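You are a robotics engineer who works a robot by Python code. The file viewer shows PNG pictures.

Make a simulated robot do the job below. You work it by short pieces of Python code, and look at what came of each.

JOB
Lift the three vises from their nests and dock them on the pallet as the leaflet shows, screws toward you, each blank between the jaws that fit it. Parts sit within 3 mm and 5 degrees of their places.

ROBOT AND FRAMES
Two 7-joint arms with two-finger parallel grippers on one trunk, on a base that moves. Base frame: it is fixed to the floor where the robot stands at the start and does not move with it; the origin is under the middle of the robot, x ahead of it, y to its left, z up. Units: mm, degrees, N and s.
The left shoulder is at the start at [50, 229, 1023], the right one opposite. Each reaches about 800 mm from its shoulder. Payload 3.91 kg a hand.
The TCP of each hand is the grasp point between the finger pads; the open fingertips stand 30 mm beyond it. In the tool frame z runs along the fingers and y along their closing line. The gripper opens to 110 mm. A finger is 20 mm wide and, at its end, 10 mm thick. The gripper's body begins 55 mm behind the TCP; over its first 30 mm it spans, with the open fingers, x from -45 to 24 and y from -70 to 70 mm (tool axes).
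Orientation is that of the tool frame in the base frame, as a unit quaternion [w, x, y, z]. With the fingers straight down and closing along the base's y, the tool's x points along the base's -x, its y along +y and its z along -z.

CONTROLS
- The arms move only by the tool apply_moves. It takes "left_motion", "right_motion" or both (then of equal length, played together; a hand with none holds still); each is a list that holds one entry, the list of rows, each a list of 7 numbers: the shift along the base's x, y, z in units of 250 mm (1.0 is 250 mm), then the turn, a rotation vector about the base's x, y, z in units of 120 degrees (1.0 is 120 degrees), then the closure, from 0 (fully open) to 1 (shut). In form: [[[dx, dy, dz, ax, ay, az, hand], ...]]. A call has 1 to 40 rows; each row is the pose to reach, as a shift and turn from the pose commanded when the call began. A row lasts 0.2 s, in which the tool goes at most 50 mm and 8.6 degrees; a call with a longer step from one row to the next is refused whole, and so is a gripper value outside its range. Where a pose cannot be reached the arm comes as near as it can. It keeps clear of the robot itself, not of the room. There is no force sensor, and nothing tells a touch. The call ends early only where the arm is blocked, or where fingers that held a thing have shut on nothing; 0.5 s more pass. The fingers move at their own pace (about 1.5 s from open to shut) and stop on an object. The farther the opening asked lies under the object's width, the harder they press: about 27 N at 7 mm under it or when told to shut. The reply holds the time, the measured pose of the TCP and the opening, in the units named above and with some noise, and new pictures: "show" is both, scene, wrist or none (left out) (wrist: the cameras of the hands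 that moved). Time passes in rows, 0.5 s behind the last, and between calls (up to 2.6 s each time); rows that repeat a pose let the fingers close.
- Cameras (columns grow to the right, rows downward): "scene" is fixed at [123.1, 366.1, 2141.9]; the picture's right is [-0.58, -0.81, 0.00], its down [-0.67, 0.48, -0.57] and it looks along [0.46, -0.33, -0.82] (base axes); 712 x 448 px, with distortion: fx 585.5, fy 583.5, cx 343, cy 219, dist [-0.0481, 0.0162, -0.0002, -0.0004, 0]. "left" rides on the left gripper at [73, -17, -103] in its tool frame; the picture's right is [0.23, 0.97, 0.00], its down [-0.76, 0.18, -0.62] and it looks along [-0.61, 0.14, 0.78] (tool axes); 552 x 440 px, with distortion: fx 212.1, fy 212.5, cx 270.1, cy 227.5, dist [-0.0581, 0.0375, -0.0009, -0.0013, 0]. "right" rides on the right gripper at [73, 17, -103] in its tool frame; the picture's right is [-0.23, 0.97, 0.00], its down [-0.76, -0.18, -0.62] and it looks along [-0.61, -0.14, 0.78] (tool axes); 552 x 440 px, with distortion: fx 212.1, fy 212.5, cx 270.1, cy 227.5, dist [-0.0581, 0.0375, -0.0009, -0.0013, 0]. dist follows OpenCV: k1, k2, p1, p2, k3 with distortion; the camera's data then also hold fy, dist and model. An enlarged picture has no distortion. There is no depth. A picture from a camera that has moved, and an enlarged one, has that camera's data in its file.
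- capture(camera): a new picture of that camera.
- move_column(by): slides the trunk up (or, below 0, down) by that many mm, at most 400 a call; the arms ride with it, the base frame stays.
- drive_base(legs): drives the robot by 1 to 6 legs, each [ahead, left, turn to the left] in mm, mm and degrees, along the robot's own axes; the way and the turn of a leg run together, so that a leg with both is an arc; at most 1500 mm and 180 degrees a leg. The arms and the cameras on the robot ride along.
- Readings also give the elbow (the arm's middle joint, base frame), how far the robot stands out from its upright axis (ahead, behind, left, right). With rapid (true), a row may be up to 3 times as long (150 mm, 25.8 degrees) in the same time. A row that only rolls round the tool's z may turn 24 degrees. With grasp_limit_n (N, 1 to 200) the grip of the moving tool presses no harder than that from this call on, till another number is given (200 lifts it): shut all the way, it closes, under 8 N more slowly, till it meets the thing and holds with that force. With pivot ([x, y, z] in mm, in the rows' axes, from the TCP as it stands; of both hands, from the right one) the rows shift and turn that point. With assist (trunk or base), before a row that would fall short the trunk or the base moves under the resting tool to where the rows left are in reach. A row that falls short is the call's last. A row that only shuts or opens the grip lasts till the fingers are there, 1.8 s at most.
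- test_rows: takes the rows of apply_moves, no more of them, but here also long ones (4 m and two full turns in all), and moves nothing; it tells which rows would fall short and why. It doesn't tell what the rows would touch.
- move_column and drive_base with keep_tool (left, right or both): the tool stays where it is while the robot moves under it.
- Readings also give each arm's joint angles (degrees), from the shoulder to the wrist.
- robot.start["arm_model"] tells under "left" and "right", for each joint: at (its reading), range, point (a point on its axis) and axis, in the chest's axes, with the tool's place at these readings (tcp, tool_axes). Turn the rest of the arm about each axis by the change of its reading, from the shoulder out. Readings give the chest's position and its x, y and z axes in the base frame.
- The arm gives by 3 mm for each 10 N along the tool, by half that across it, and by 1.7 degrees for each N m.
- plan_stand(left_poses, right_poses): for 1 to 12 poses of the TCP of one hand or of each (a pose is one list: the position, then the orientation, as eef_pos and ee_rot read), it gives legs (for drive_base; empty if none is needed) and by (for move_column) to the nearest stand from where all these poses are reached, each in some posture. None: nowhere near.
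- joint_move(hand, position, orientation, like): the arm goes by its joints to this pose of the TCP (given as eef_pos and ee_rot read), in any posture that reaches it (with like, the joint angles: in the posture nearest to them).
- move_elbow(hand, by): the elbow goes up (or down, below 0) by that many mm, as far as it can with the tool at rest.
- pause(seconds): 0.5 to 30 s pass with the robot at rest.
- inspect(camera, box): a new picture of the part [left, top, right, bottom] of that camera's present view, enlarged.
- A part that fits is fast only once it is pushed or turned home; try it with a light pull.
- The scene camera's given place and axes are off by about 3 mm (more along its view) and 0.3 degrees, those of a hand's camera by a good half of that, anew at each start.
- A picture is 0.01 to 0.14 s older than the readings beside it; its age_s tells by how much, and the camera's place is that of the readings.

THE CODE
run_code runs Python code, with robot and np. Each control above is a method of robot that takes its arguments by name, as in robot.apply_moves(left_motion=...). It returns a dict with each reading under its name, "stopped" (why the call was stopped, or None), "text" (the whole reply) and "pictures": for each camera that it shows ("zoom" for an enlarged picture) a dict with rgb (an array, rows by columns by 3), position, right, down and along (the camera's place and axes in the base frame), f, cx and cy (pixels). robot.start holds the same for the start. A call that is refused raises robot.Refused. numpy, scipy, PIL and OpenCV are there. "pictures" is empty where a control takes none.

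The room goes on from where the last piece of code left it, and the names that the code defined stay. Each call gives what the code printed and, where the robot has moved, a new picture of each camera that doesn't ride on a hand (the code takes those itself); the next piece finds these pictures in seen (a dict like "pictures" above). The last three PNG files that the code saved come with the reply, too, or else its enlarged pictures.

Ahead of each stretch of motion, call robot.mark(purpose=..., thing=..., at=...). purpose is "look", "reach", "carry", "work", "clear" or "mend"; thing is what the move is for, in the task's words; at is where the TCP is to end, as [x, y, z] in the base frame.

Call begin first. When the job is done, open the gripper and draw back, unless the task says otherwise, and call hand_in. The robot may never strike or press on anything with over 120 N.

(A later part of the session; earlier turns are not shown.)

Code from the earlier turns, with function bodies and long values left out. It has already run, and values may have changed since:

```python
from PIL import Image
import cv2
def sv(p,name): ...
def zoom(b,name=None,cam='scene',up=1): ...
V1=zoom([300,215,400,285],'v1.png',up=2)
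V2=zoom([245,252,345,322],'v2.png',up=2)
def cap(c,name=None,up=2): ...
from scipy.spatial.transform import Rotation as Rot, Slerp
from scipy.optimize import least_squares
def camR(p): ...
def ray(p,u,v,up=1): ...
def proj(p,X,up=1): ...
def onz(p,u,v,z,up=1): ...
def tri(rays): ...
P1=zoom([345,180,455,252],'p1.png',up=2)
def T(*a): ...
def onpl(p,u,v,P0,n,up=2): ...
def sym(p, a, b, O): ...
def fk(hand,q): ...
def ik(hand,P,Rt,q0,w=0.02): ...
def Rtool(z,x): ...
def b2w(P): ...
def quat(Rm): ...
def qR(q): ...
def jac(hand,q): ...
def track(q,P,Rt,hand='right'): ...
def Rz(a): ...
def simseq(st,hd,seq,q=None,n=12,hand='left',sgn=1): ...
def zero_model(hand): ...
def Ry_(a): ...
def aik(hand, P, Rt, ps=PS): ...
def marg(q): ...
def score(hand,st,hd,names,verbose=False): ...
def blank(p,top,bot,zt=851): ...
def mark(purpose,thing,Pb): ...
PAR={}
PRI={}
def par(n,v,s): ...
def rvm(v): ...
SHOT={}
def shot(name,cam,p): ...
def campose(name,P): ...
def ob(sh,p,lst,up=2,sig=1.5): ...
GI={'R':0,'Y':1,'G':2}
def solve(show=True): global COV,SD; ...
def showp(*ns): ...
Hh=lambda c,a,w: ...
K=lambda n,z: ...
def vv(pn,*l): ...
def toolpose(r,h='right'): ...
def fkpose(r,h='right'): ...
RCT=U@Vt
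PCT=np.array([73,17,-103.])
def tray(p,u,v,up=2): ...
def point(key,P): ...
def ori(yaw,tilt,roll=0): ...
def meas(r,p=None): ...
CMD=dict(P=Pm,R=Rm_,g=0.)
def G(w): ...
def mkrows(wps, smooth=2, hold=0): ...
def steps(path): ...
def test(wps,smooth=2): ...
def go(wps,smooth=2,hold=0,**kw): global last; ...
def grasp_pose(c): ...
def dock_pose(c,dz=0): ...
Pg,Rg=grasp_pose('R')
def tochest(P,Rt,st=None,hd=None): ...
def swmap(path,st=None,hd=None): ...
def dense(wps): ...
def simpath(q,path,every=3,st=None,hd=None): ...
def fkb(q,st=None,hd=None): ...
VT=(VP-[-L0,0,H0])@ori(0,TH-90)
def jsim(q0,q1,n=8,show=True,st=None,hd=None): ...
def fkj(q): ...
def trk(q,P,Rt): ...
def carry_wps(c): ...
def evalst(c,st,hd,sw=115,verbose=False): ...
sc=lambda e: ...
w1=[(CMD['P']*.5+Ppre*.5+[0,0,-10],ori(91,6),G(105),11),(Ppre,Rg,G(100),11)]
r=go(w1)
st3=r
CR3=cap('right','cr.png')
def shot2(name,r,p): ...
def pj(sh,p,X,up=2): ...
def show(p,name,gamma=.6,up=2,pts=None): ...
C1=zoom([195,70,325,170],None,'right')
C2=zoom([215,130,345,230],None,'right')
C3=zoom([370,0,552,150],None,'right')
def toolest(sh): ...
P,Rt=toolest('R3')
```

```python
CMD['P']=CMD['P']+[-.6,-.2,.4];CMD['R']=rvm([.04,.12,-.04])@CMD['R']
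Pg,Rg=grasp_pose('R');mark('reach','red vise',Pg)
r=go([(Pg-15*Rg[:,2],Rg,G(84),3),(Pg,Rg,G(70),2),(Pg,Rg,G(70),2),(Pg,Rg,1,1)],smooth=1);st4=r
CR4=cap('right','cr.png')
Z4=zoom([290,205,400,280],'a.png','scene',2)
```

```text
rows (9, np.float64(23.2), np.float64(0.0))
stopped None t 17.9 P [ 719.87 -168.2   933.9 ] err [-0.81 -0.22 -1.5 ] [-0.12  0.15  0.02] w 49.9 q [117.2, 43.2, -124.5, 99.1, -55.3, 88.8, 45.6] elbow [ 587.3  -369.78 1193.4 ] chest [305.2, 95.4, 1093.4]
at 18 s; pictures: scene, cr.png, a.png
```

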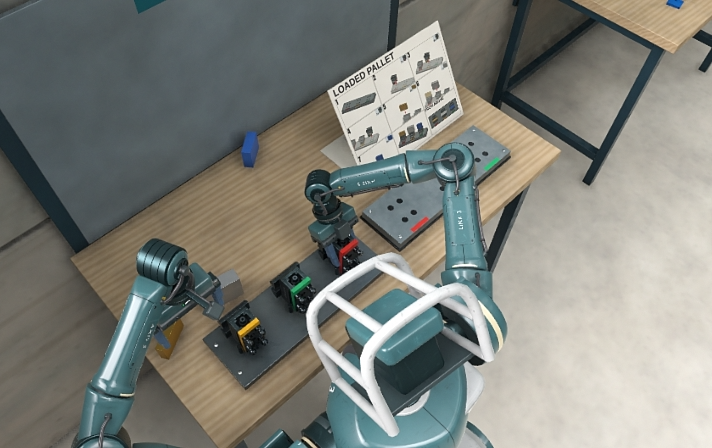

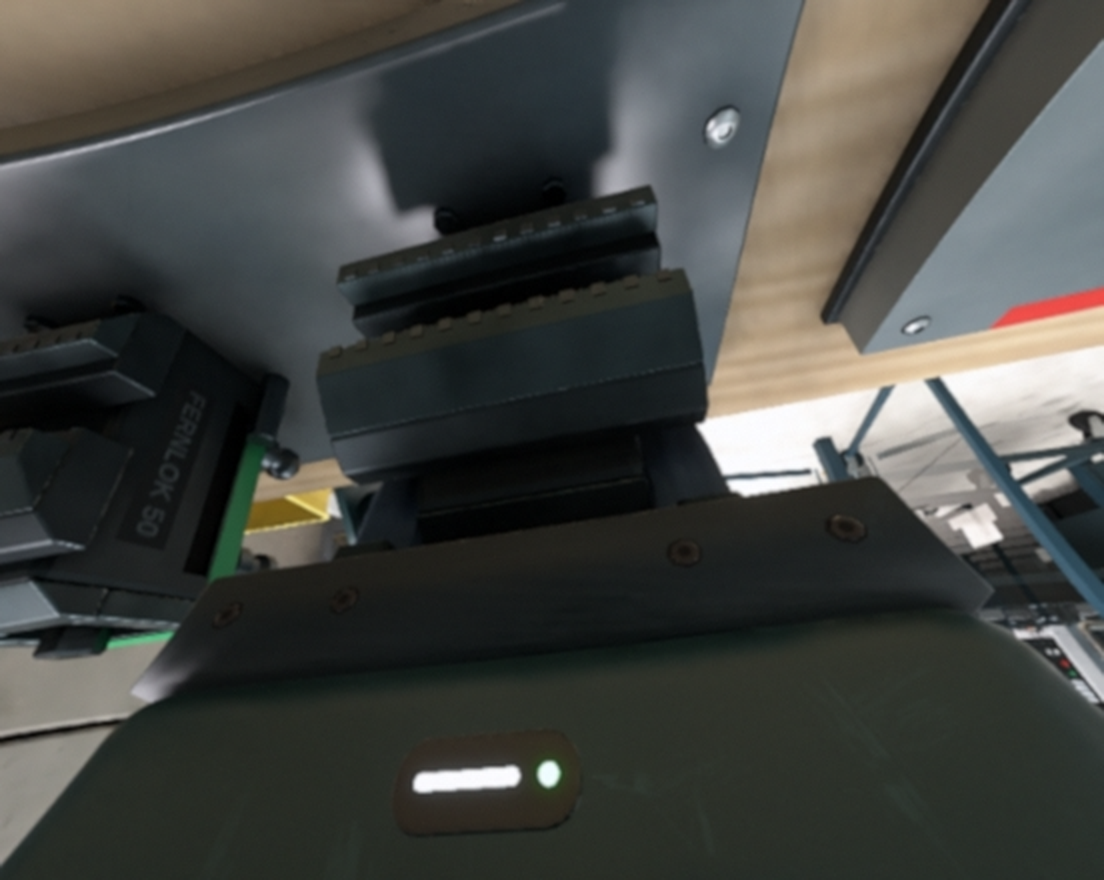

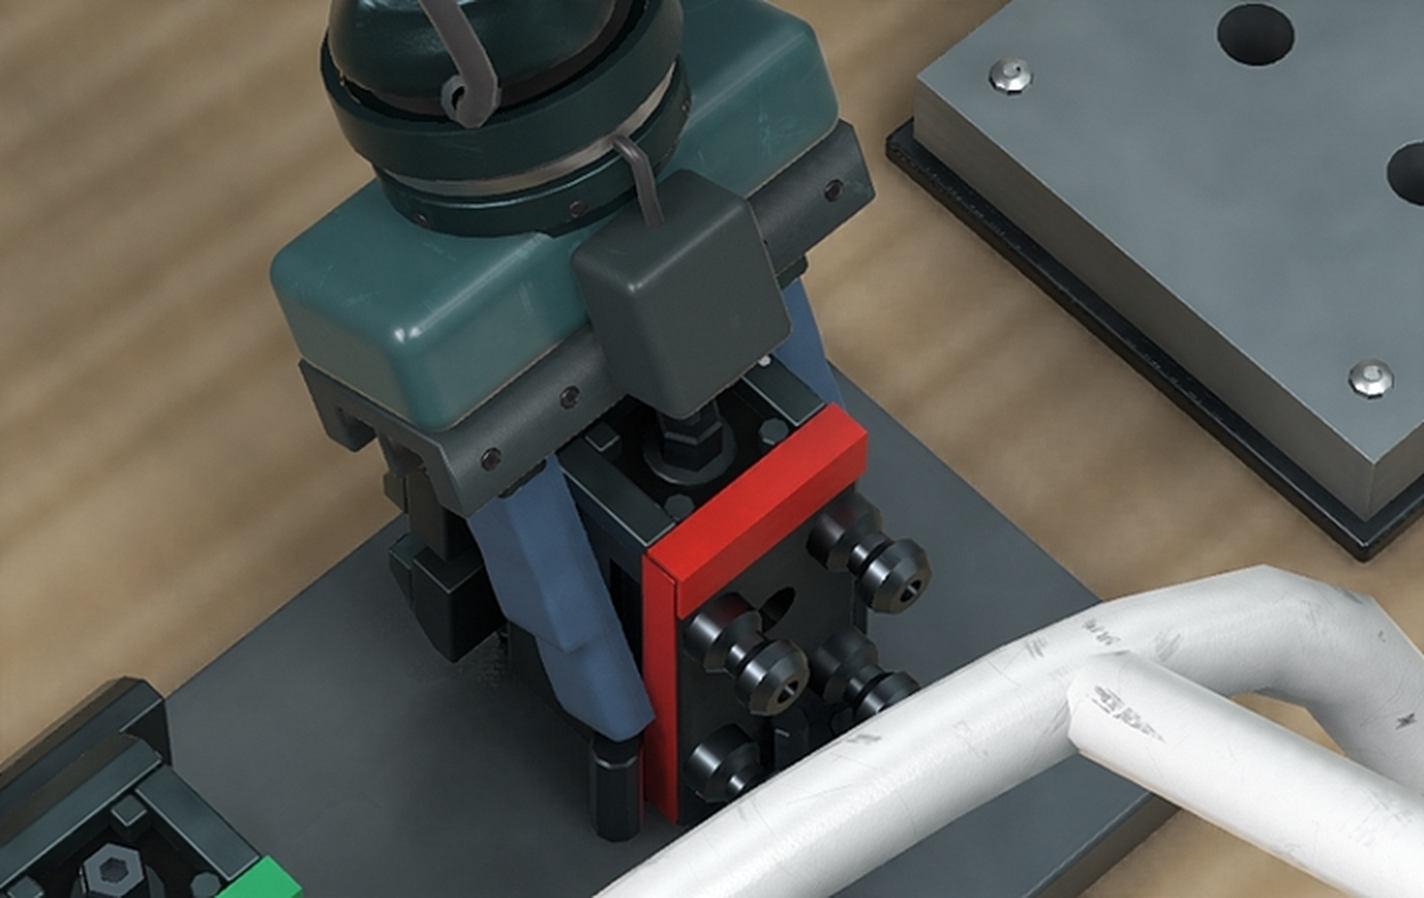

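```python
HB=[150,75,365,247]
D4=zoom(HB,None,'right');show(D4,'a.png',.5)
mark('carry','red vise',dock_pose('R')[0])
r=go([(Pg+[0,0,12],Rg,1,2),(Pg+[0,0,50],Rg,1,3)],smooth=1);st5=r
D5=zoom(HB,None,'right');show(D5,'b.png',.5)
Z5=zoom([290,195,400,270],'c.png','scene',2)
```

```text
rows (6, np.float64(12.7), np.float64(0.0))
stopped None t 20.1 P [ 719.84 -169.91  983.9 ] err [-0.84 -1.94 -1.5 ] [-0.11  0.26  0.02] w 49.9 q [121.8, 43.6, -121.5, 98.2, -51.8, 95.2, 46.4] elbow [ 577.28 -373.65 1206.2 ] chest [305.0, 95.6, 1094.0]
at 20 s; pictures: scene, a.png, b.png, c.png
```

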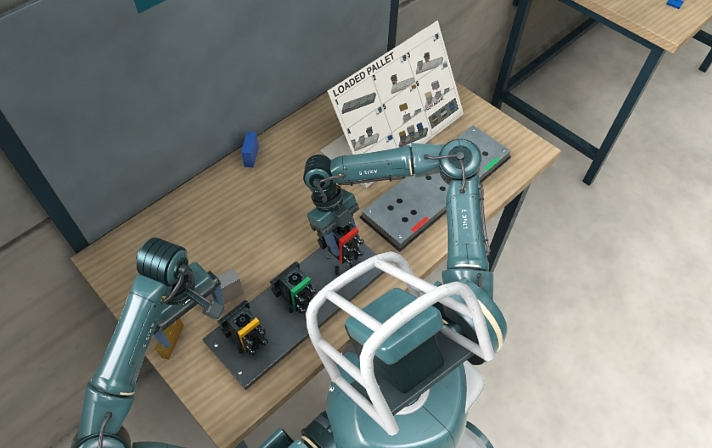

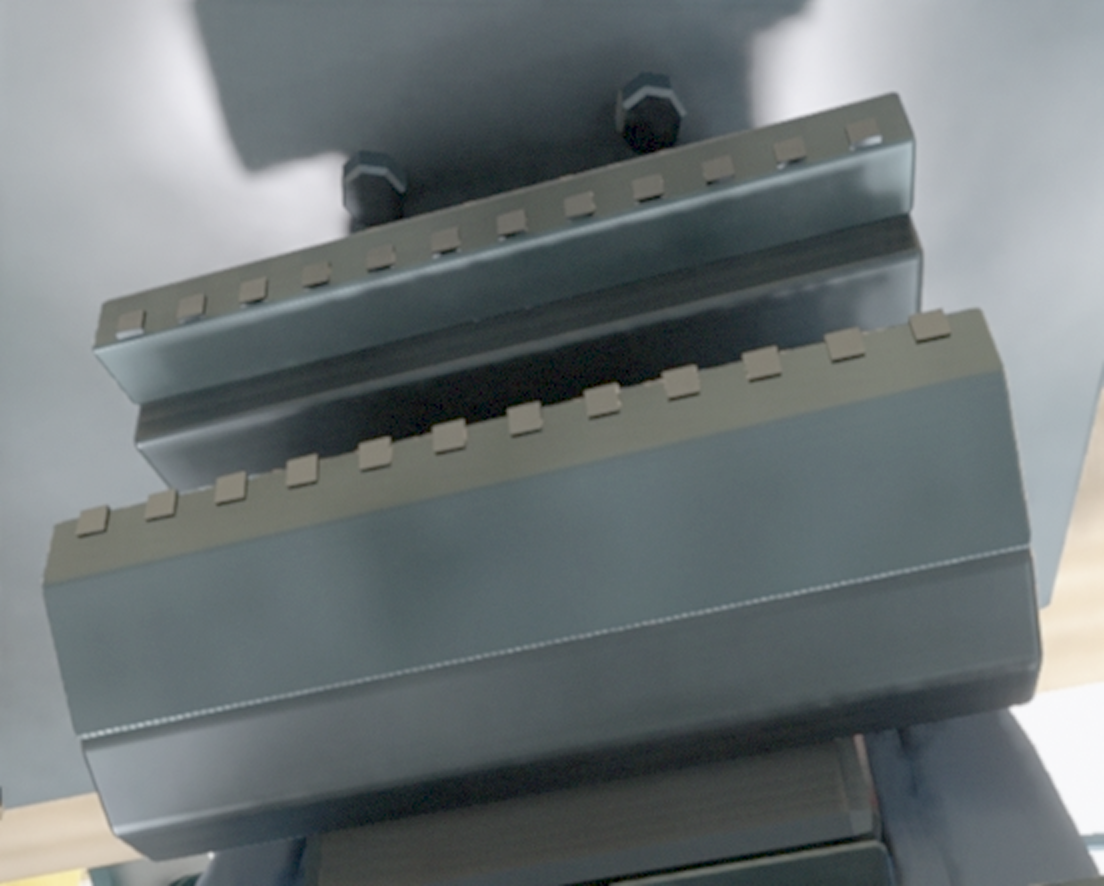

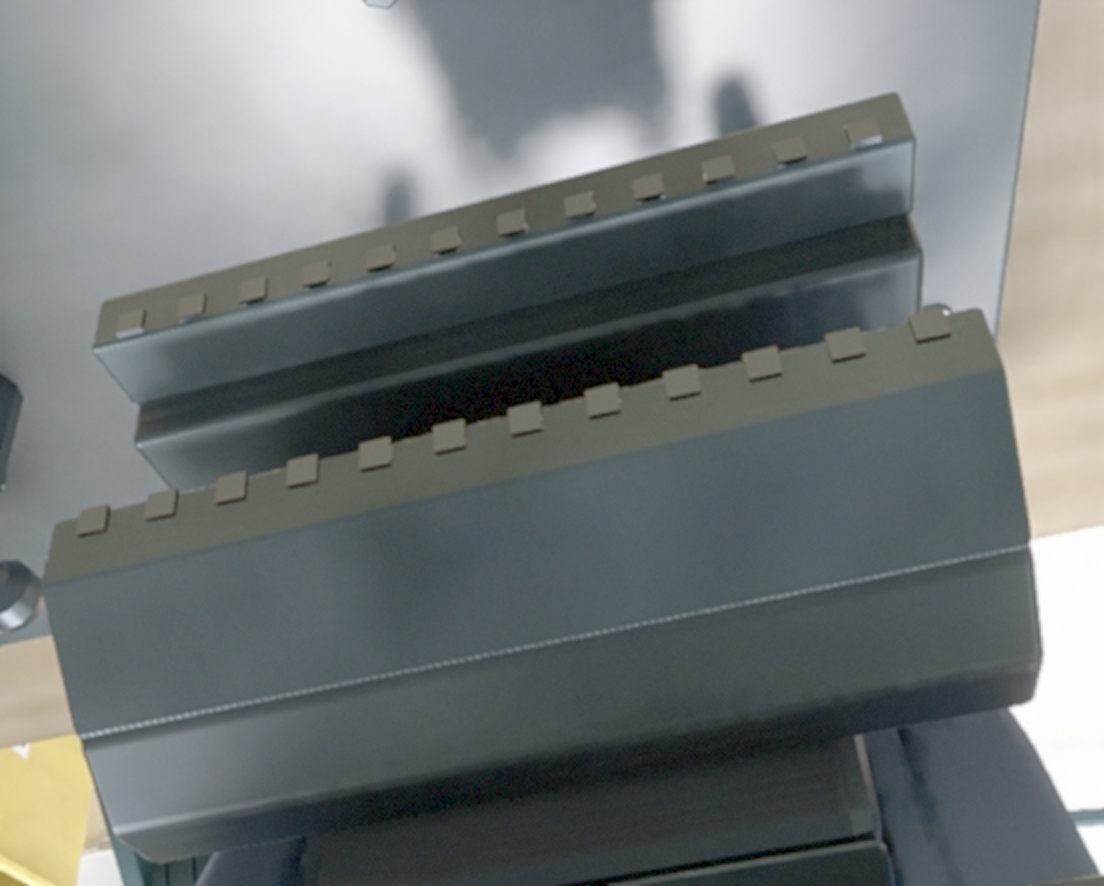

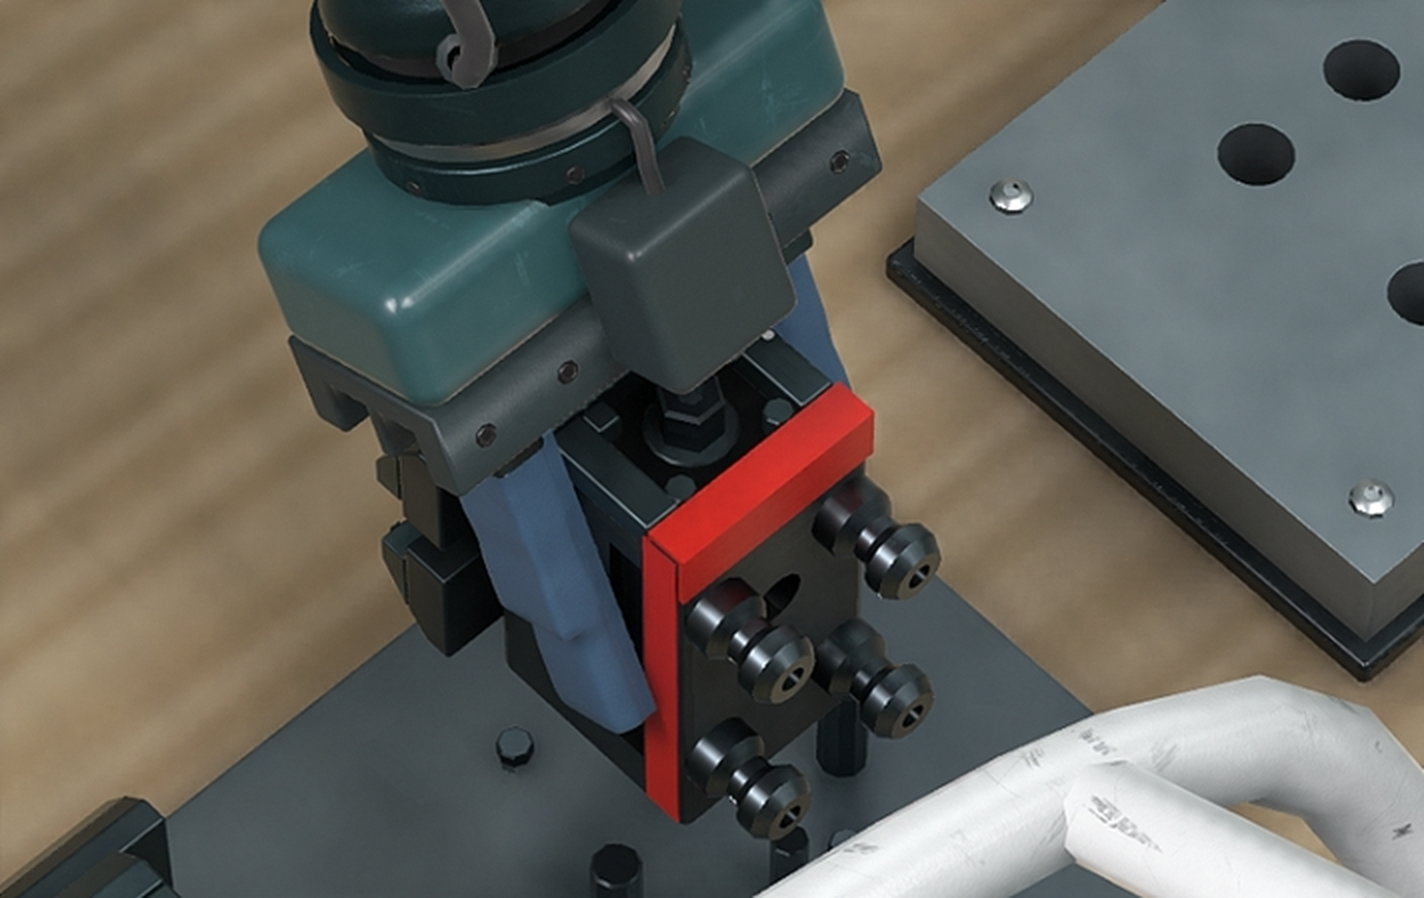

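```python
Pd,Rd=dock_pose('R')
w=[([735,-270,988],ori(0,0),1,4),([728,-365,978],ori(0,-42),1,6),(Pd+[0,0,48],Rd,1,4),(Pd+[0,0,30],Rd,1,2)]
rows,path=mkrows(w);print([round((VT@R_.T+P)[:,2].min()) for P,R_,_ in path])
t=robot.test_rows(right_motion=[rows])['text'];print(t)
if t.startswith('every'):
    r=go(w);st6=r
    CR6=cap('right','cr.png');D6=zoom(HB,None,'right');show(D6,'b.png',.5)
    Z6=zoom([350,170,460,245],'c.png','scene',2)
```

```text
[922, 921, 919, 919, 918, 918, 918, 915, 914, 913, 912, 911, 910, 909, 907, 900, 894, 891]
every row is in reach
rows (18, np.float64(25.8), np.float64(7.0))
stopped None t 24.0 P [ 709.23 -386.69  938.7 ] err [-1.18  0.92 -2.51] [-0.06  0.64 -0.31] w 49.9 q [131.9, 130.2, -130.7, 133.3, -129.9, 38.1, 17.8] elbow [ 239.66 -423.8   960.6 ] chest [305.6, 94.2, 1090.7]
at 24 s; pictures: scene, cr.png, b.png, c.png
```

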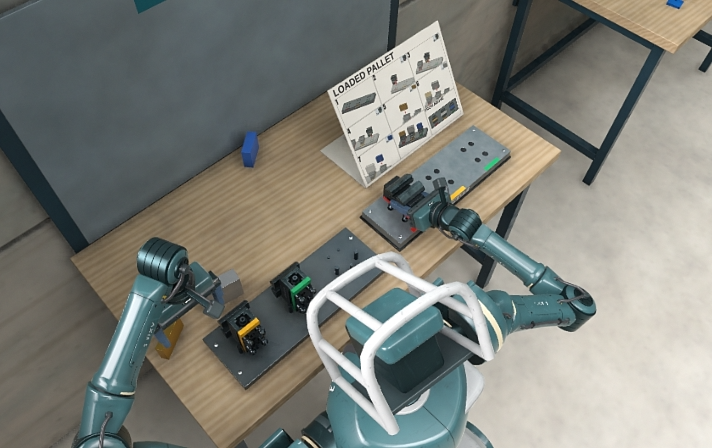

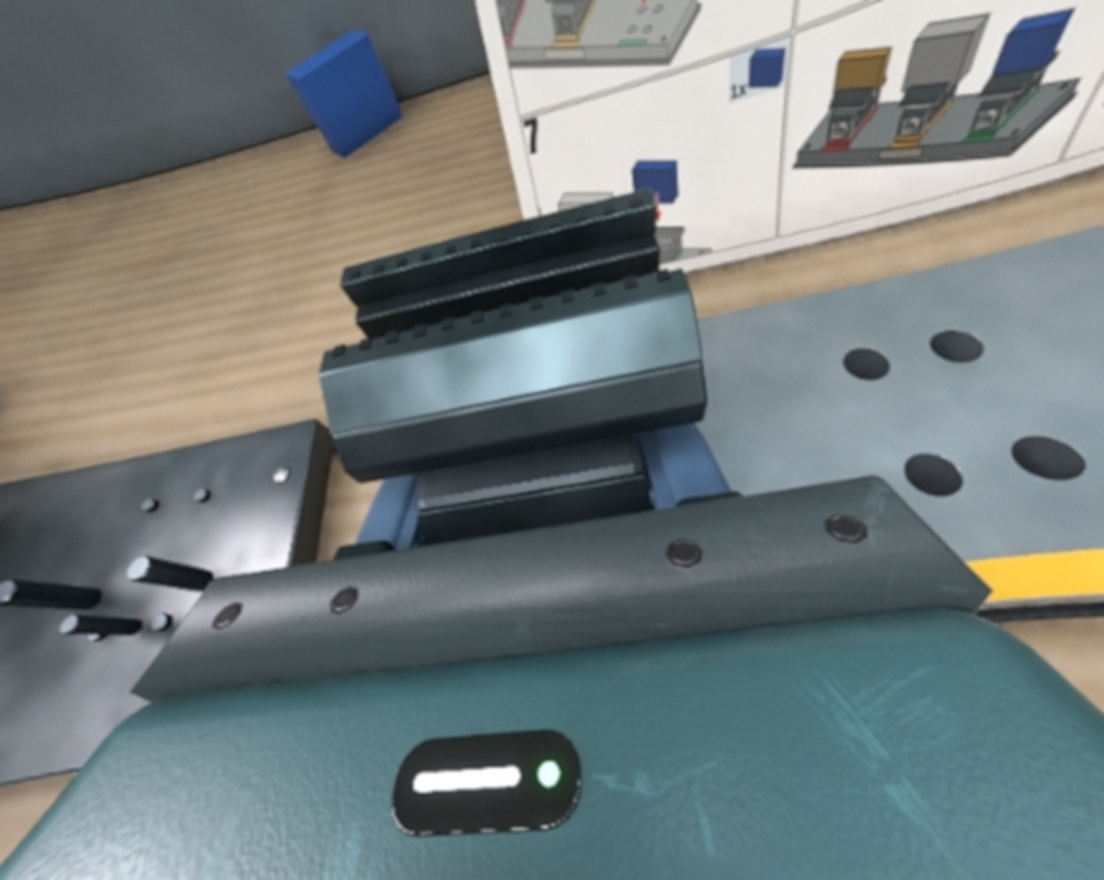

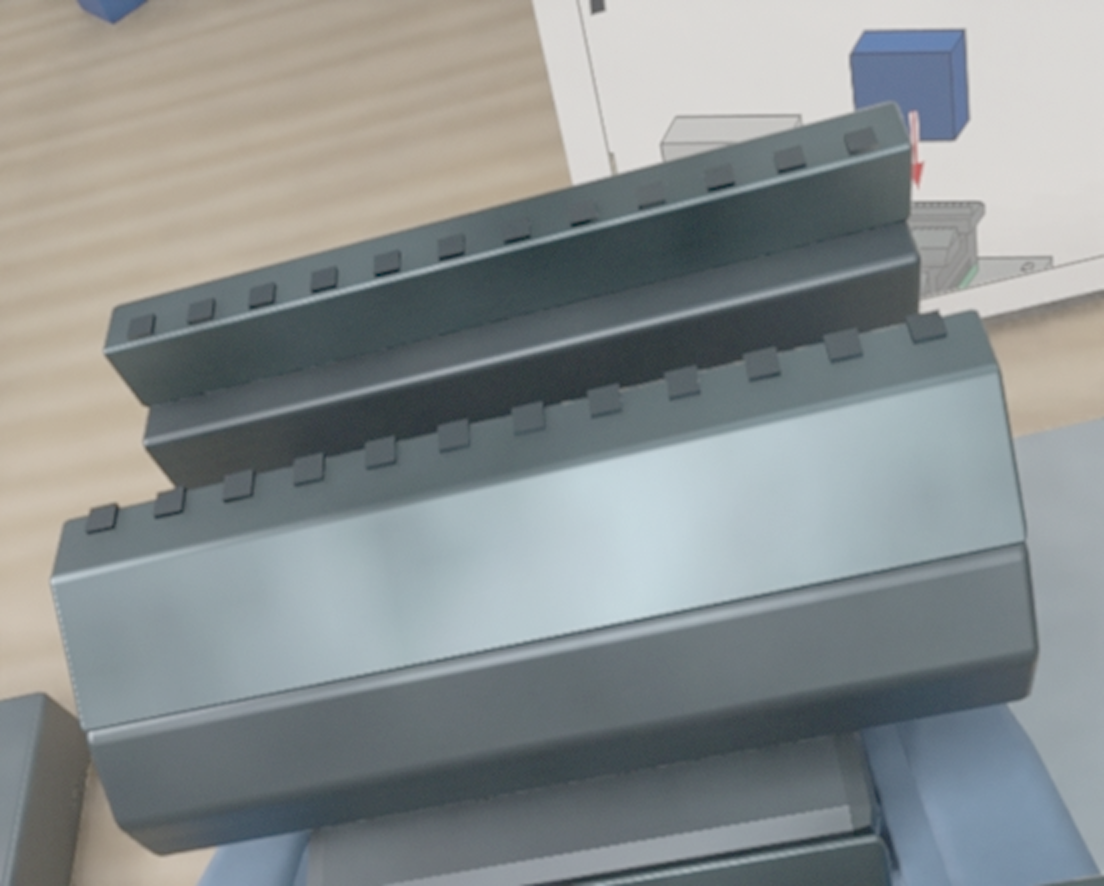

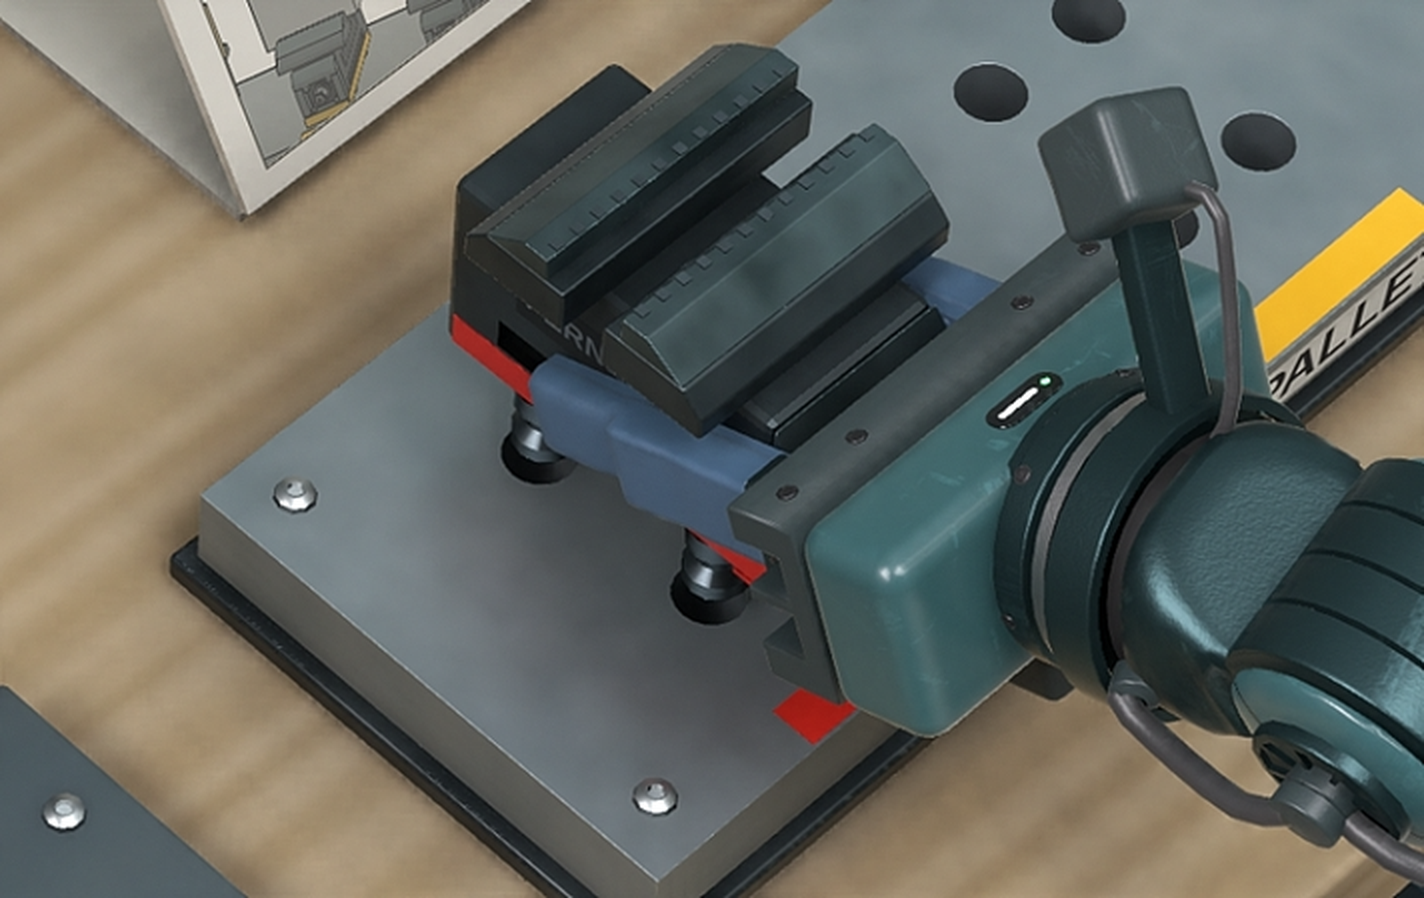

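```python
from scipy.ndimage import map_coordinates,gaussian_filter
def findhole(sh,p,key):
    # centre of a hole from its rim, in 2x pixels
    g=gaussian_filter(p['rgb'].astype(float).mean(2),.8);C=point(key,PAR).copy();an=np.linspace(0,2*np.pi,48,endpoint=False);D=np.c_[np.cos(an),np.sin(an),0*an]
    for span in (4.5,2,1.5):
        rr=np.linspace(8.5-span,8.5+span,61);pts=[]
        for d in D:
            uv=pj(sh,p,C+rr[:,None]*d,1)
            if uv.min()<1 or uv[:,0].max()>g.shape[1]-2 or uv[:,1].max()>g.shape[0]-2: continue
            v=map_coordinates(g,uv[:,::-1].T,order=1);gr=np.gradient(v);pts.append(C+rr[gr.argmax()]*d)
        if len(pts)<36: return None
        pts=np.array(pts);s=least_squares(lambda x:np.linalg.norm(pts[:,:2]-x[:2],axis=1)-x[2],[C[0],C[1],8.5],loss='cauchy',f_scale=.2);C[:2]=s.x[:2]
    if np.percentile(np.abs(s.fun),75)>.25 or abs(s.x[2]-8.5)>.5: return None
    return pj(sh,p,C)[0]
def addholes(sh,p):
    n=0
    for c in 'RYG':
        for a in(-1,1):
            for w in(-1,1):
                uv=findhole(sh,p,Hh(c,a,w))
                if uv is not None: ob(sh,p,[(Hh(c,a,w),*uv)],sig=1.2);n+=1
    print('holes',n)
JK=[('j1',1,1),('j1',-1,1),('j0',1,1),('j0',-1,1),('js',1,1),('js',-1,1),('jl',1,1),('jl',-1,1),('j0',1,-1),('j0',-1,-1),('j1',1,-1),('j1',-1,-1),('j2',1,-1),('j2',-1,-1),('jt',1,-1),('jt',-1,-1)]
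def jaws(sh,p,pn,l,sig=2): ob(sh,p,vv(pn,*[(k,*x) for k,x in zip(JK,l) if x]),sig=sig)
shot2('R4',st4,CR4);shot2('R6',st6,CR6)
par('nR4',PAR['nR'],[.3,.7,.1,.2,.2,.3])
jaws('R4',D4,'nR4',[(103,301),(898,91),(93,348),(915,137),(136,405),(911,213),(135,443),(922,250),(54,524),(981,308),(42,584),(1003,366),(79,737),(1031,544),(155,863),(1035,700)])
par('hR6',[723,-387,912,0,0,0],10)
jaws('R6',D6,'hR6',[(114,307),(896,99),(105,351),(911,143),(145,407),(909,218),(143,444),(920,255),(64,521),(976,310),(51,580),(999,367),(86,731),(1026,540),(159,856),(1032,695)])
jaws('S',Z6,'hR6',[(524,244),None,(546,264),(798,67),(547,280),None,(565,296),(812,102),(616,324),(873,123),(640,342),(897,141),(682,389),(932,188),(700,438),(948,238)])
E6=zoom([400,145,552,260],None,'right');addholes('R6',E6)
solve();showp('m_right','s_R4','s_R6','nR4','hR6','pal','g','joff',*[n for n in PAR if n[:3]=='v_j'])
def station(c): return PAR['pal'][:3]+Rz(PAR['pal'][3])@np.array([0,(1-GI[c])*PAR['pitch'][2],0])
def rel(pn): 
    d=PAR[pn]-np.r_[station(pn[1]),0,0,PAR['pal'][3]];print('rel',pn,d);return d
rel('hR6')
P,Rt=toolest('R6');print(P-CMD['P'],np.degrees(Rot.from_matrix(Rt@CMD['R'].T).as_rotvec()))
```

```text
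holes 4
rms 0.57
m_right [-0.44 -0.01  2.67 -0.03  0.18 -0.09] +- [0.28 0.35 0.44 0.06 0.06 0.05]
s_R4 [-0.15  0.12  0.67 -0.01  0.03 -0.01] +- [0.38 0.45 0.41 0.08 0.08 0.08]
s_R6 [ 0.42 -0.14  0.38 -0.1  -0.01  0.02] +- [0.47 0.42 0.46 0.06 0.07 0.06]
nR4 [ 692.73 -168.16  922.38    0.03    0.05    0.2 ] +- [0.28 0.48 0.1  0.13 0.15 0.15]
hR6 [ 722.05 -387.29  910.26   -0.31    1.31   -0.24] +- [0.54 0.49 0.56 0.15 0.22 0.14]
pal [ 723.27 -537.39  882.15    0.09] +- [0.5  0.54 0.55 0.06]
g [10.93 17.87 14.11] +- [0.08 0.33 0.33]
joff [0.47] +- [0.27]
v_jt [23.62 38.11 56.33] +- [0.16 0.07 0.13]
v_j0 [ 0.   38.34 74.73] +- [0.01 0.08 0.18]
v_j1 [ 6.65 38.28 74.85] +- [0.1  0.09 0.18]
v_j2 [17.31 38.13 67.99] +- [0.2  0.12 0.23]
v_js [-0.54 38.12 68.26] +- [0.34 0.14 0.29]
v_jl [-5.22 38.03 67.65] +- [0.31 0.13 0.27]
rel hR6 [-0.99  0.24 28.11 -0.31  1.31 -0.33]
[-0.74  0.39 -1.93] [-0.12  0.62 -0.29]
at 24 s; pictures: 098_zoom.png
```

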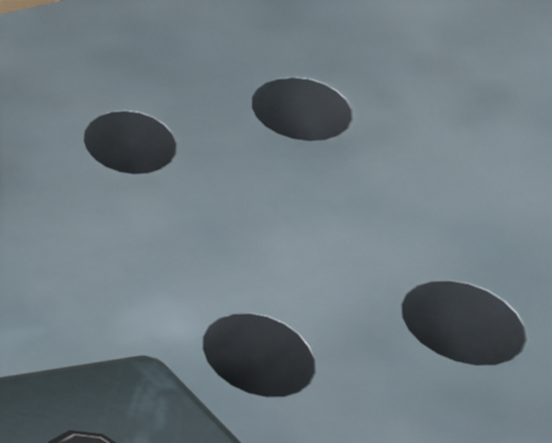

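```python
def corrected(pn,tgt=None):
    h=PAR[pn];dR=Rz(PAR['pal'][3])@rvm(h[3:]).T
    return (station(pn[1]) if tgt is None else tgt)+dR@(CMD['P']-h[:3]),dR@CMD['R']
Pc,Rc_=corrected('hR6');print(Pc,Pd)
mark('carry','red vise',Pc)
r=go([(Pc+[0,0,24.5],Rc_,1,2),(Pc+[0,0,17],Rc_,1,3),(Pc+[0,0,-1.5],Rc_,1,5)],smooth=1);st7=r
CR7=cap('right');D7=zoom(HB,None,'right');show(D7,'b.png',.5);E7=zoom([400,125,552,260],None,'right')
Z7=zoom([350,170,460,245],'c.png','scene',2)
```

```text
[ 710.7  -388.08  912.82] [ 710.41 -387.61  911.21]
rows (11, np.float64(3.7), np.float64(0.7))
stopped None t 26.5 P [ 709.85 -388.09  911.9 ] err [-0.86 -0.01  0.58] [-0.23 -0.38 -0.46] w 49.9 q [132.5, 133.0, -136.7, 130.7, -133.6, 31.0, 15.7] elbow [ 236.12 -412.92  946.1 ] chest [305.3, 94.4, 1090.7]
at 27 s; pictures: scene, b.png, c.png
```

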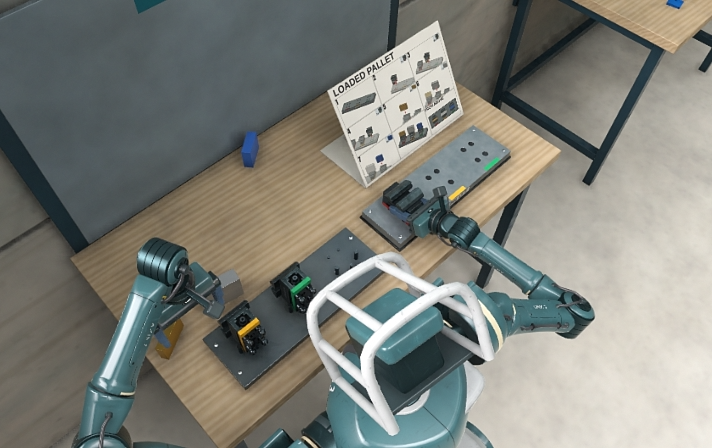

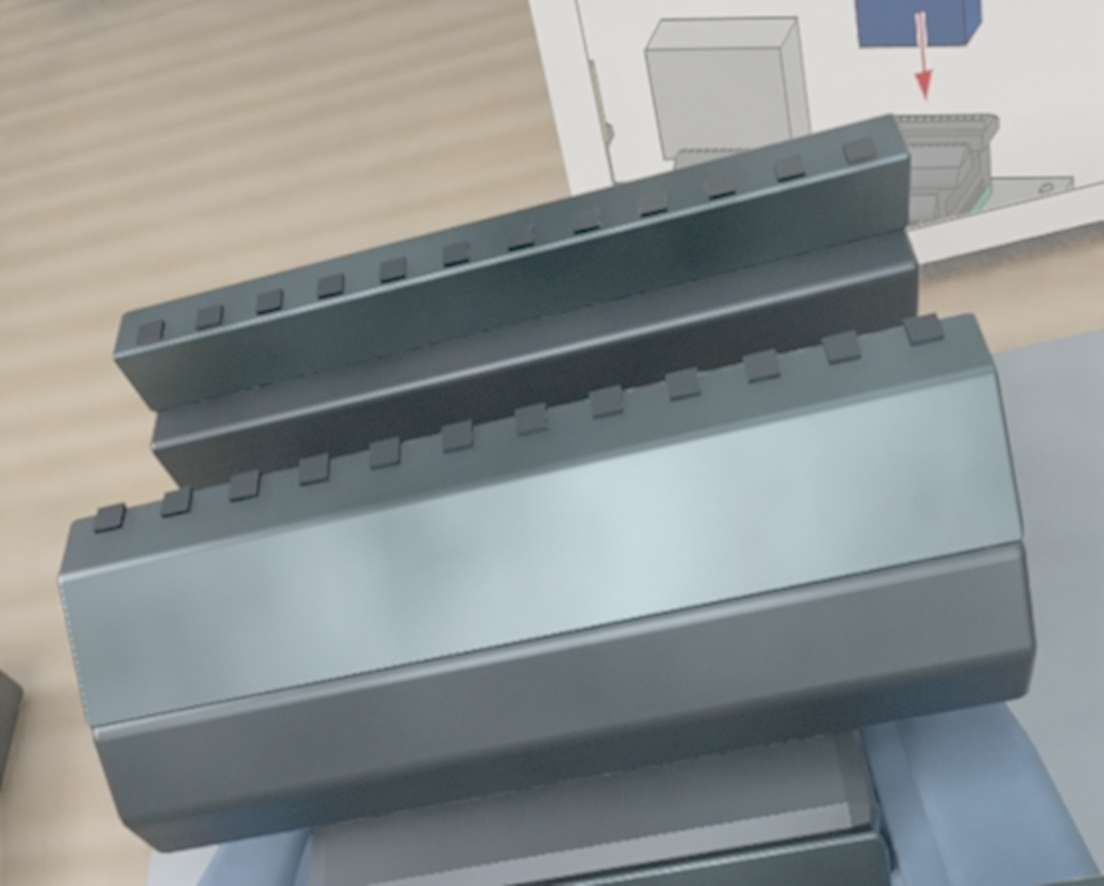

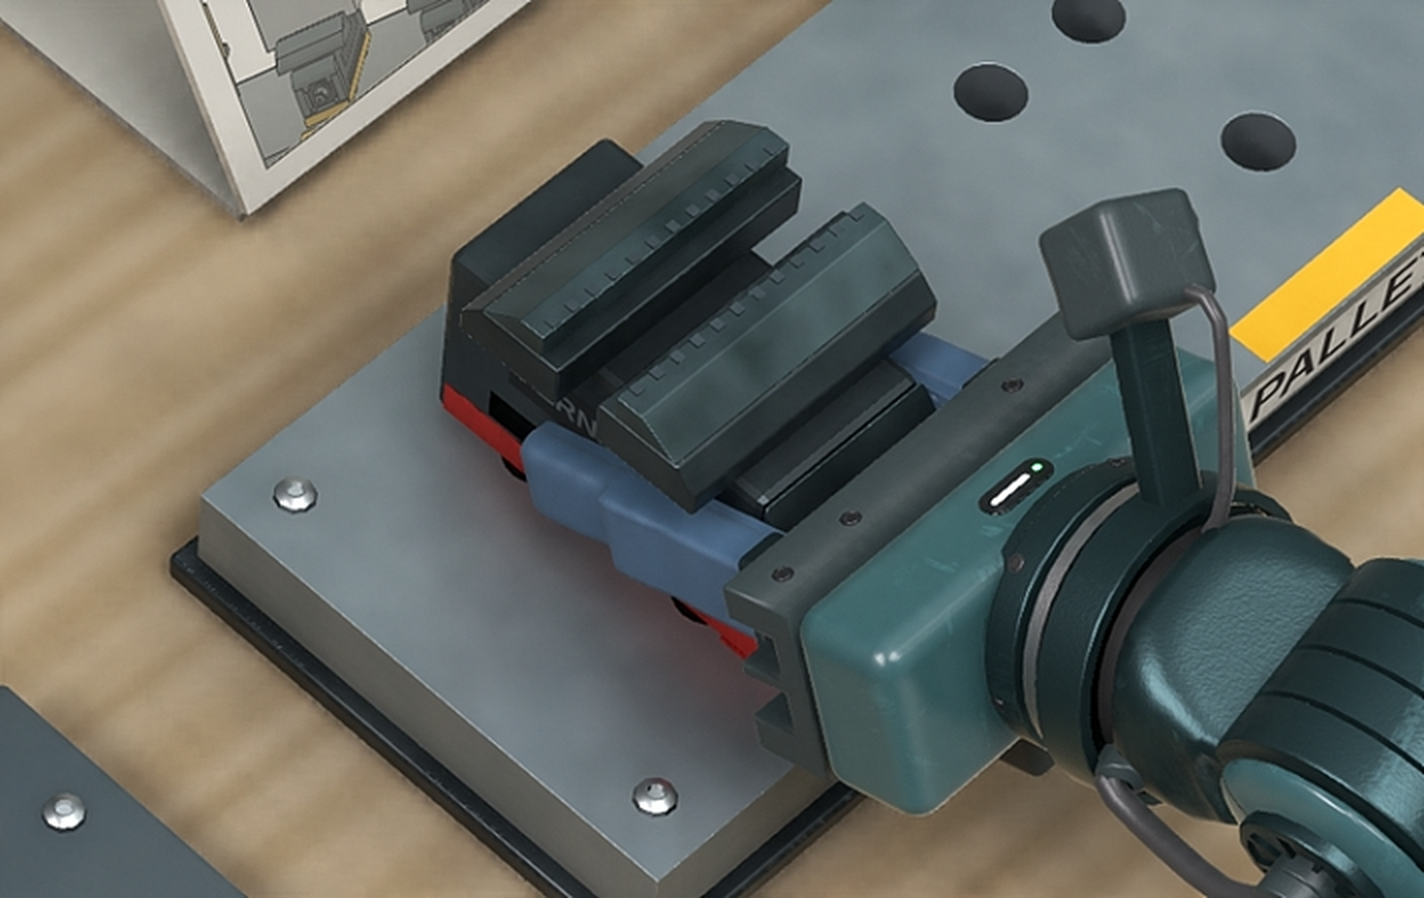

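```python
shot2('R7',st7,CR7);par('hR7',[723,-387,884,0,0,0],10)
jaws('R7',D7,'hR7',[(123,313),(894,112),(113,358),(910,155),(153,412),(908,227),(151,449),(919,264),(71,520),(973,313),(58,579),(996,370),(92,727),(1023,538),(162,853),(1029,693)])
jaws('S',Z7,'hR7',[(520,319),None,(541,339),(789,144),(542,354),None,(559,371),(802,178),(610,400),(864,201),(633,419),(886,218),(674,465),(920,266),(692,514),(936,316)])
addholes('R7',E7);solve();rel('hR6');rel('hR7');showp('joff','pal')
Image.fromarray(Z7['rgb'][170:350,200:420]).resize((1320,1080),Image.BICUBIC).save('a.png')
```

```text
holes 3
rms 0.6
  out S ('v', 'hR7', 'j1', 1, -1) [ 3.07 -1.29]
rel hR6 [-1.03  0.24 28.11 -0.3   1.31 -0.32]
rel hR7 [ 0.57 -0.58  0.11  0.05  0.15 -0.03]
joff [0.53] +- [0.26]
pal [ 722.97 -537.36  881.87    0.06] +- [0.45 0.48 0.48 0.06]
at 27 s; pictures: a.png
```

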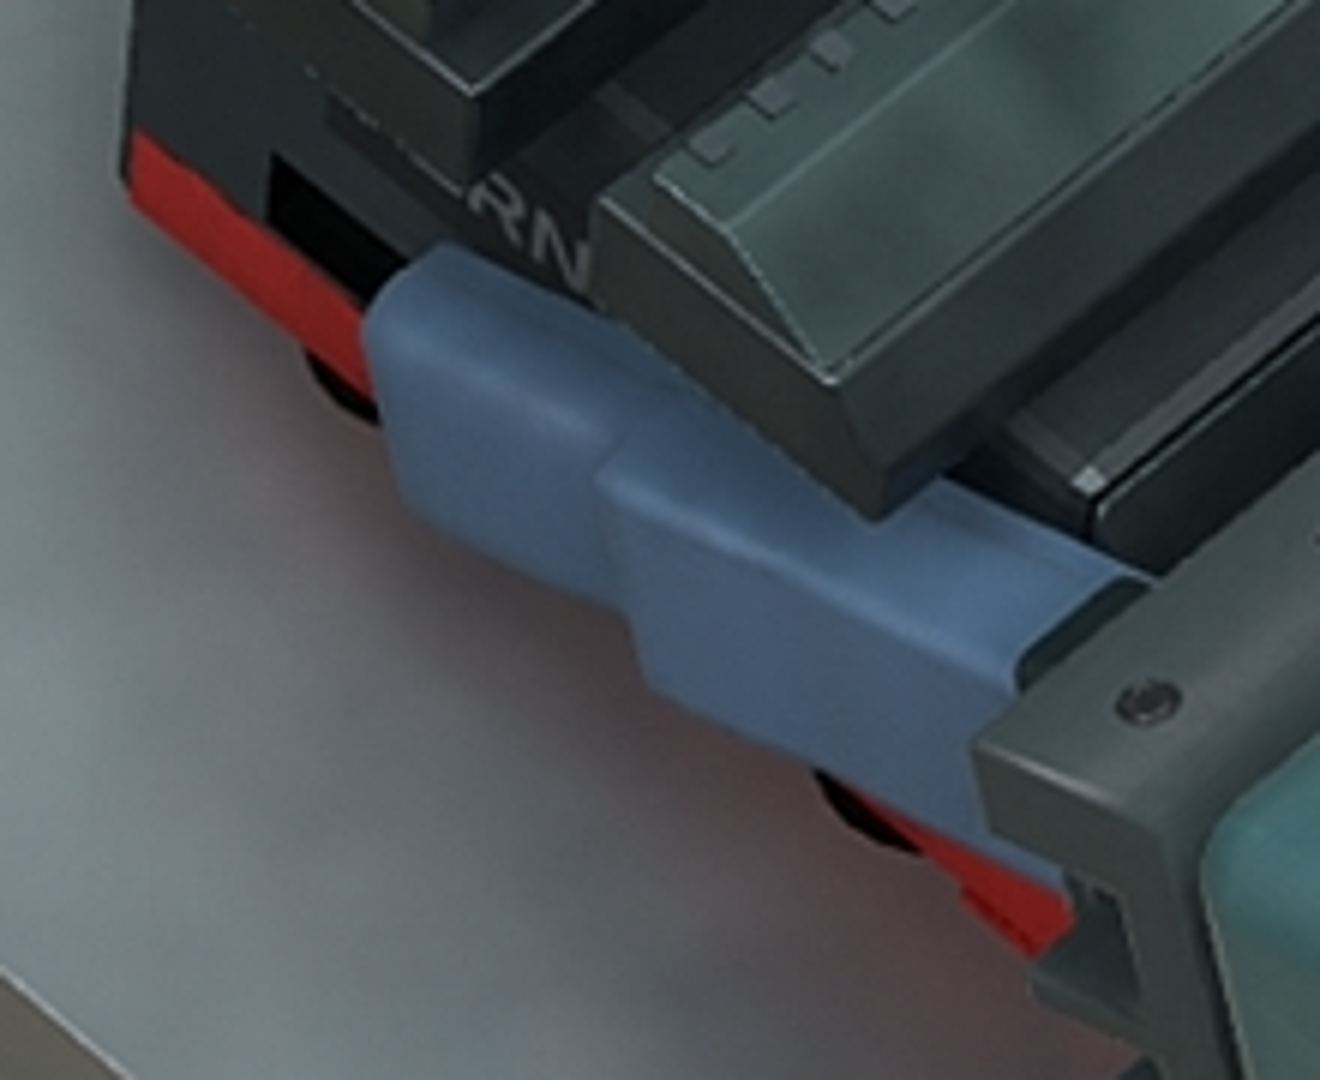

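```python
def shift(a,b,box):
    x0,y0,x1,y1=box;A=cv2.cvtColor(a['rgb'],cv2.COLOR_RGB2GRAY).astype(np.float32);B=cv2.cvtColor(b['rgb'],cv2.COLOR_RGB2GRAY).astype(np.float32)
    m=cv2.matchTemplate(B[y0-20:y1+20,x0-20:x1+20],A[y0:y1,x0:x1],cv2.TM_CCOEFF_NORMED);j,i=np.unravel_index(m.argmax(),m.shape)
    s=lambda l,c,r:(l-r)/(2*(l-2*c+r));return np.array([i-20+s(*m[j,i-1:i+2]),j-20+s(*m[j-1:j+2,i]),m.max()])
mark('work','red vise',Pc)
r=go([(Pc+[0,0,-5.5],Rc_,1,2)],smooth=0);Z8=zoom([350,170,460,245],'a.png','scene',2);print('pressed',shift(Z7,Z8,(230,70,420,230)))
r=go([(Pc+[0,0,2],Rc_,1,3)],smooth=0);Z9=zoom([350,170,460,245],'b.png','scene',2);print('pulled',shift(Z7,Z9,(230,70,420,230)))
print('px per mm z',pj('S',Z7,[723,-387,956],1)-pj('S',Z7,[723,-387,955],1))
```

```text
rows (2, np.float64(2.0), np.float64(0.0))
stopped None t 27.2 P [ 709.68 -387.86  911.6 ] err [-1.03  0.22  4.28] [-0.27 -0.86 -0.04] w 49.7 q [132.4, 133.0, -137.0, 130.4, -133.7, 30.1, 15.4] elbow [ 237.19 -413.17  944.3 ] chest [303.9, 95.5, 1093.1]
pressed [-0.01  1.27  0.99]
rows (3, np.float64(2.5), np.float64(0.0))
stopped None t 28.0 P [ 709.38 -387.82  912.1 ] err [-1.32  0.26 -2.72] [-0.09 -0.13 -0.23] w 49.9 q [132.2, 132.9, -136.4, 130.9, -133.3, 31.1, 15.8] elbow [ 233.65 -414.7   946.5 ] chest [305.9, 94.3, 1092.8]
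pulled [-0.26  0.54  0.98]
px per mm z [[ 0.2  -1.42]]
at 28 s; pictures: scene, a.png, b.png
```

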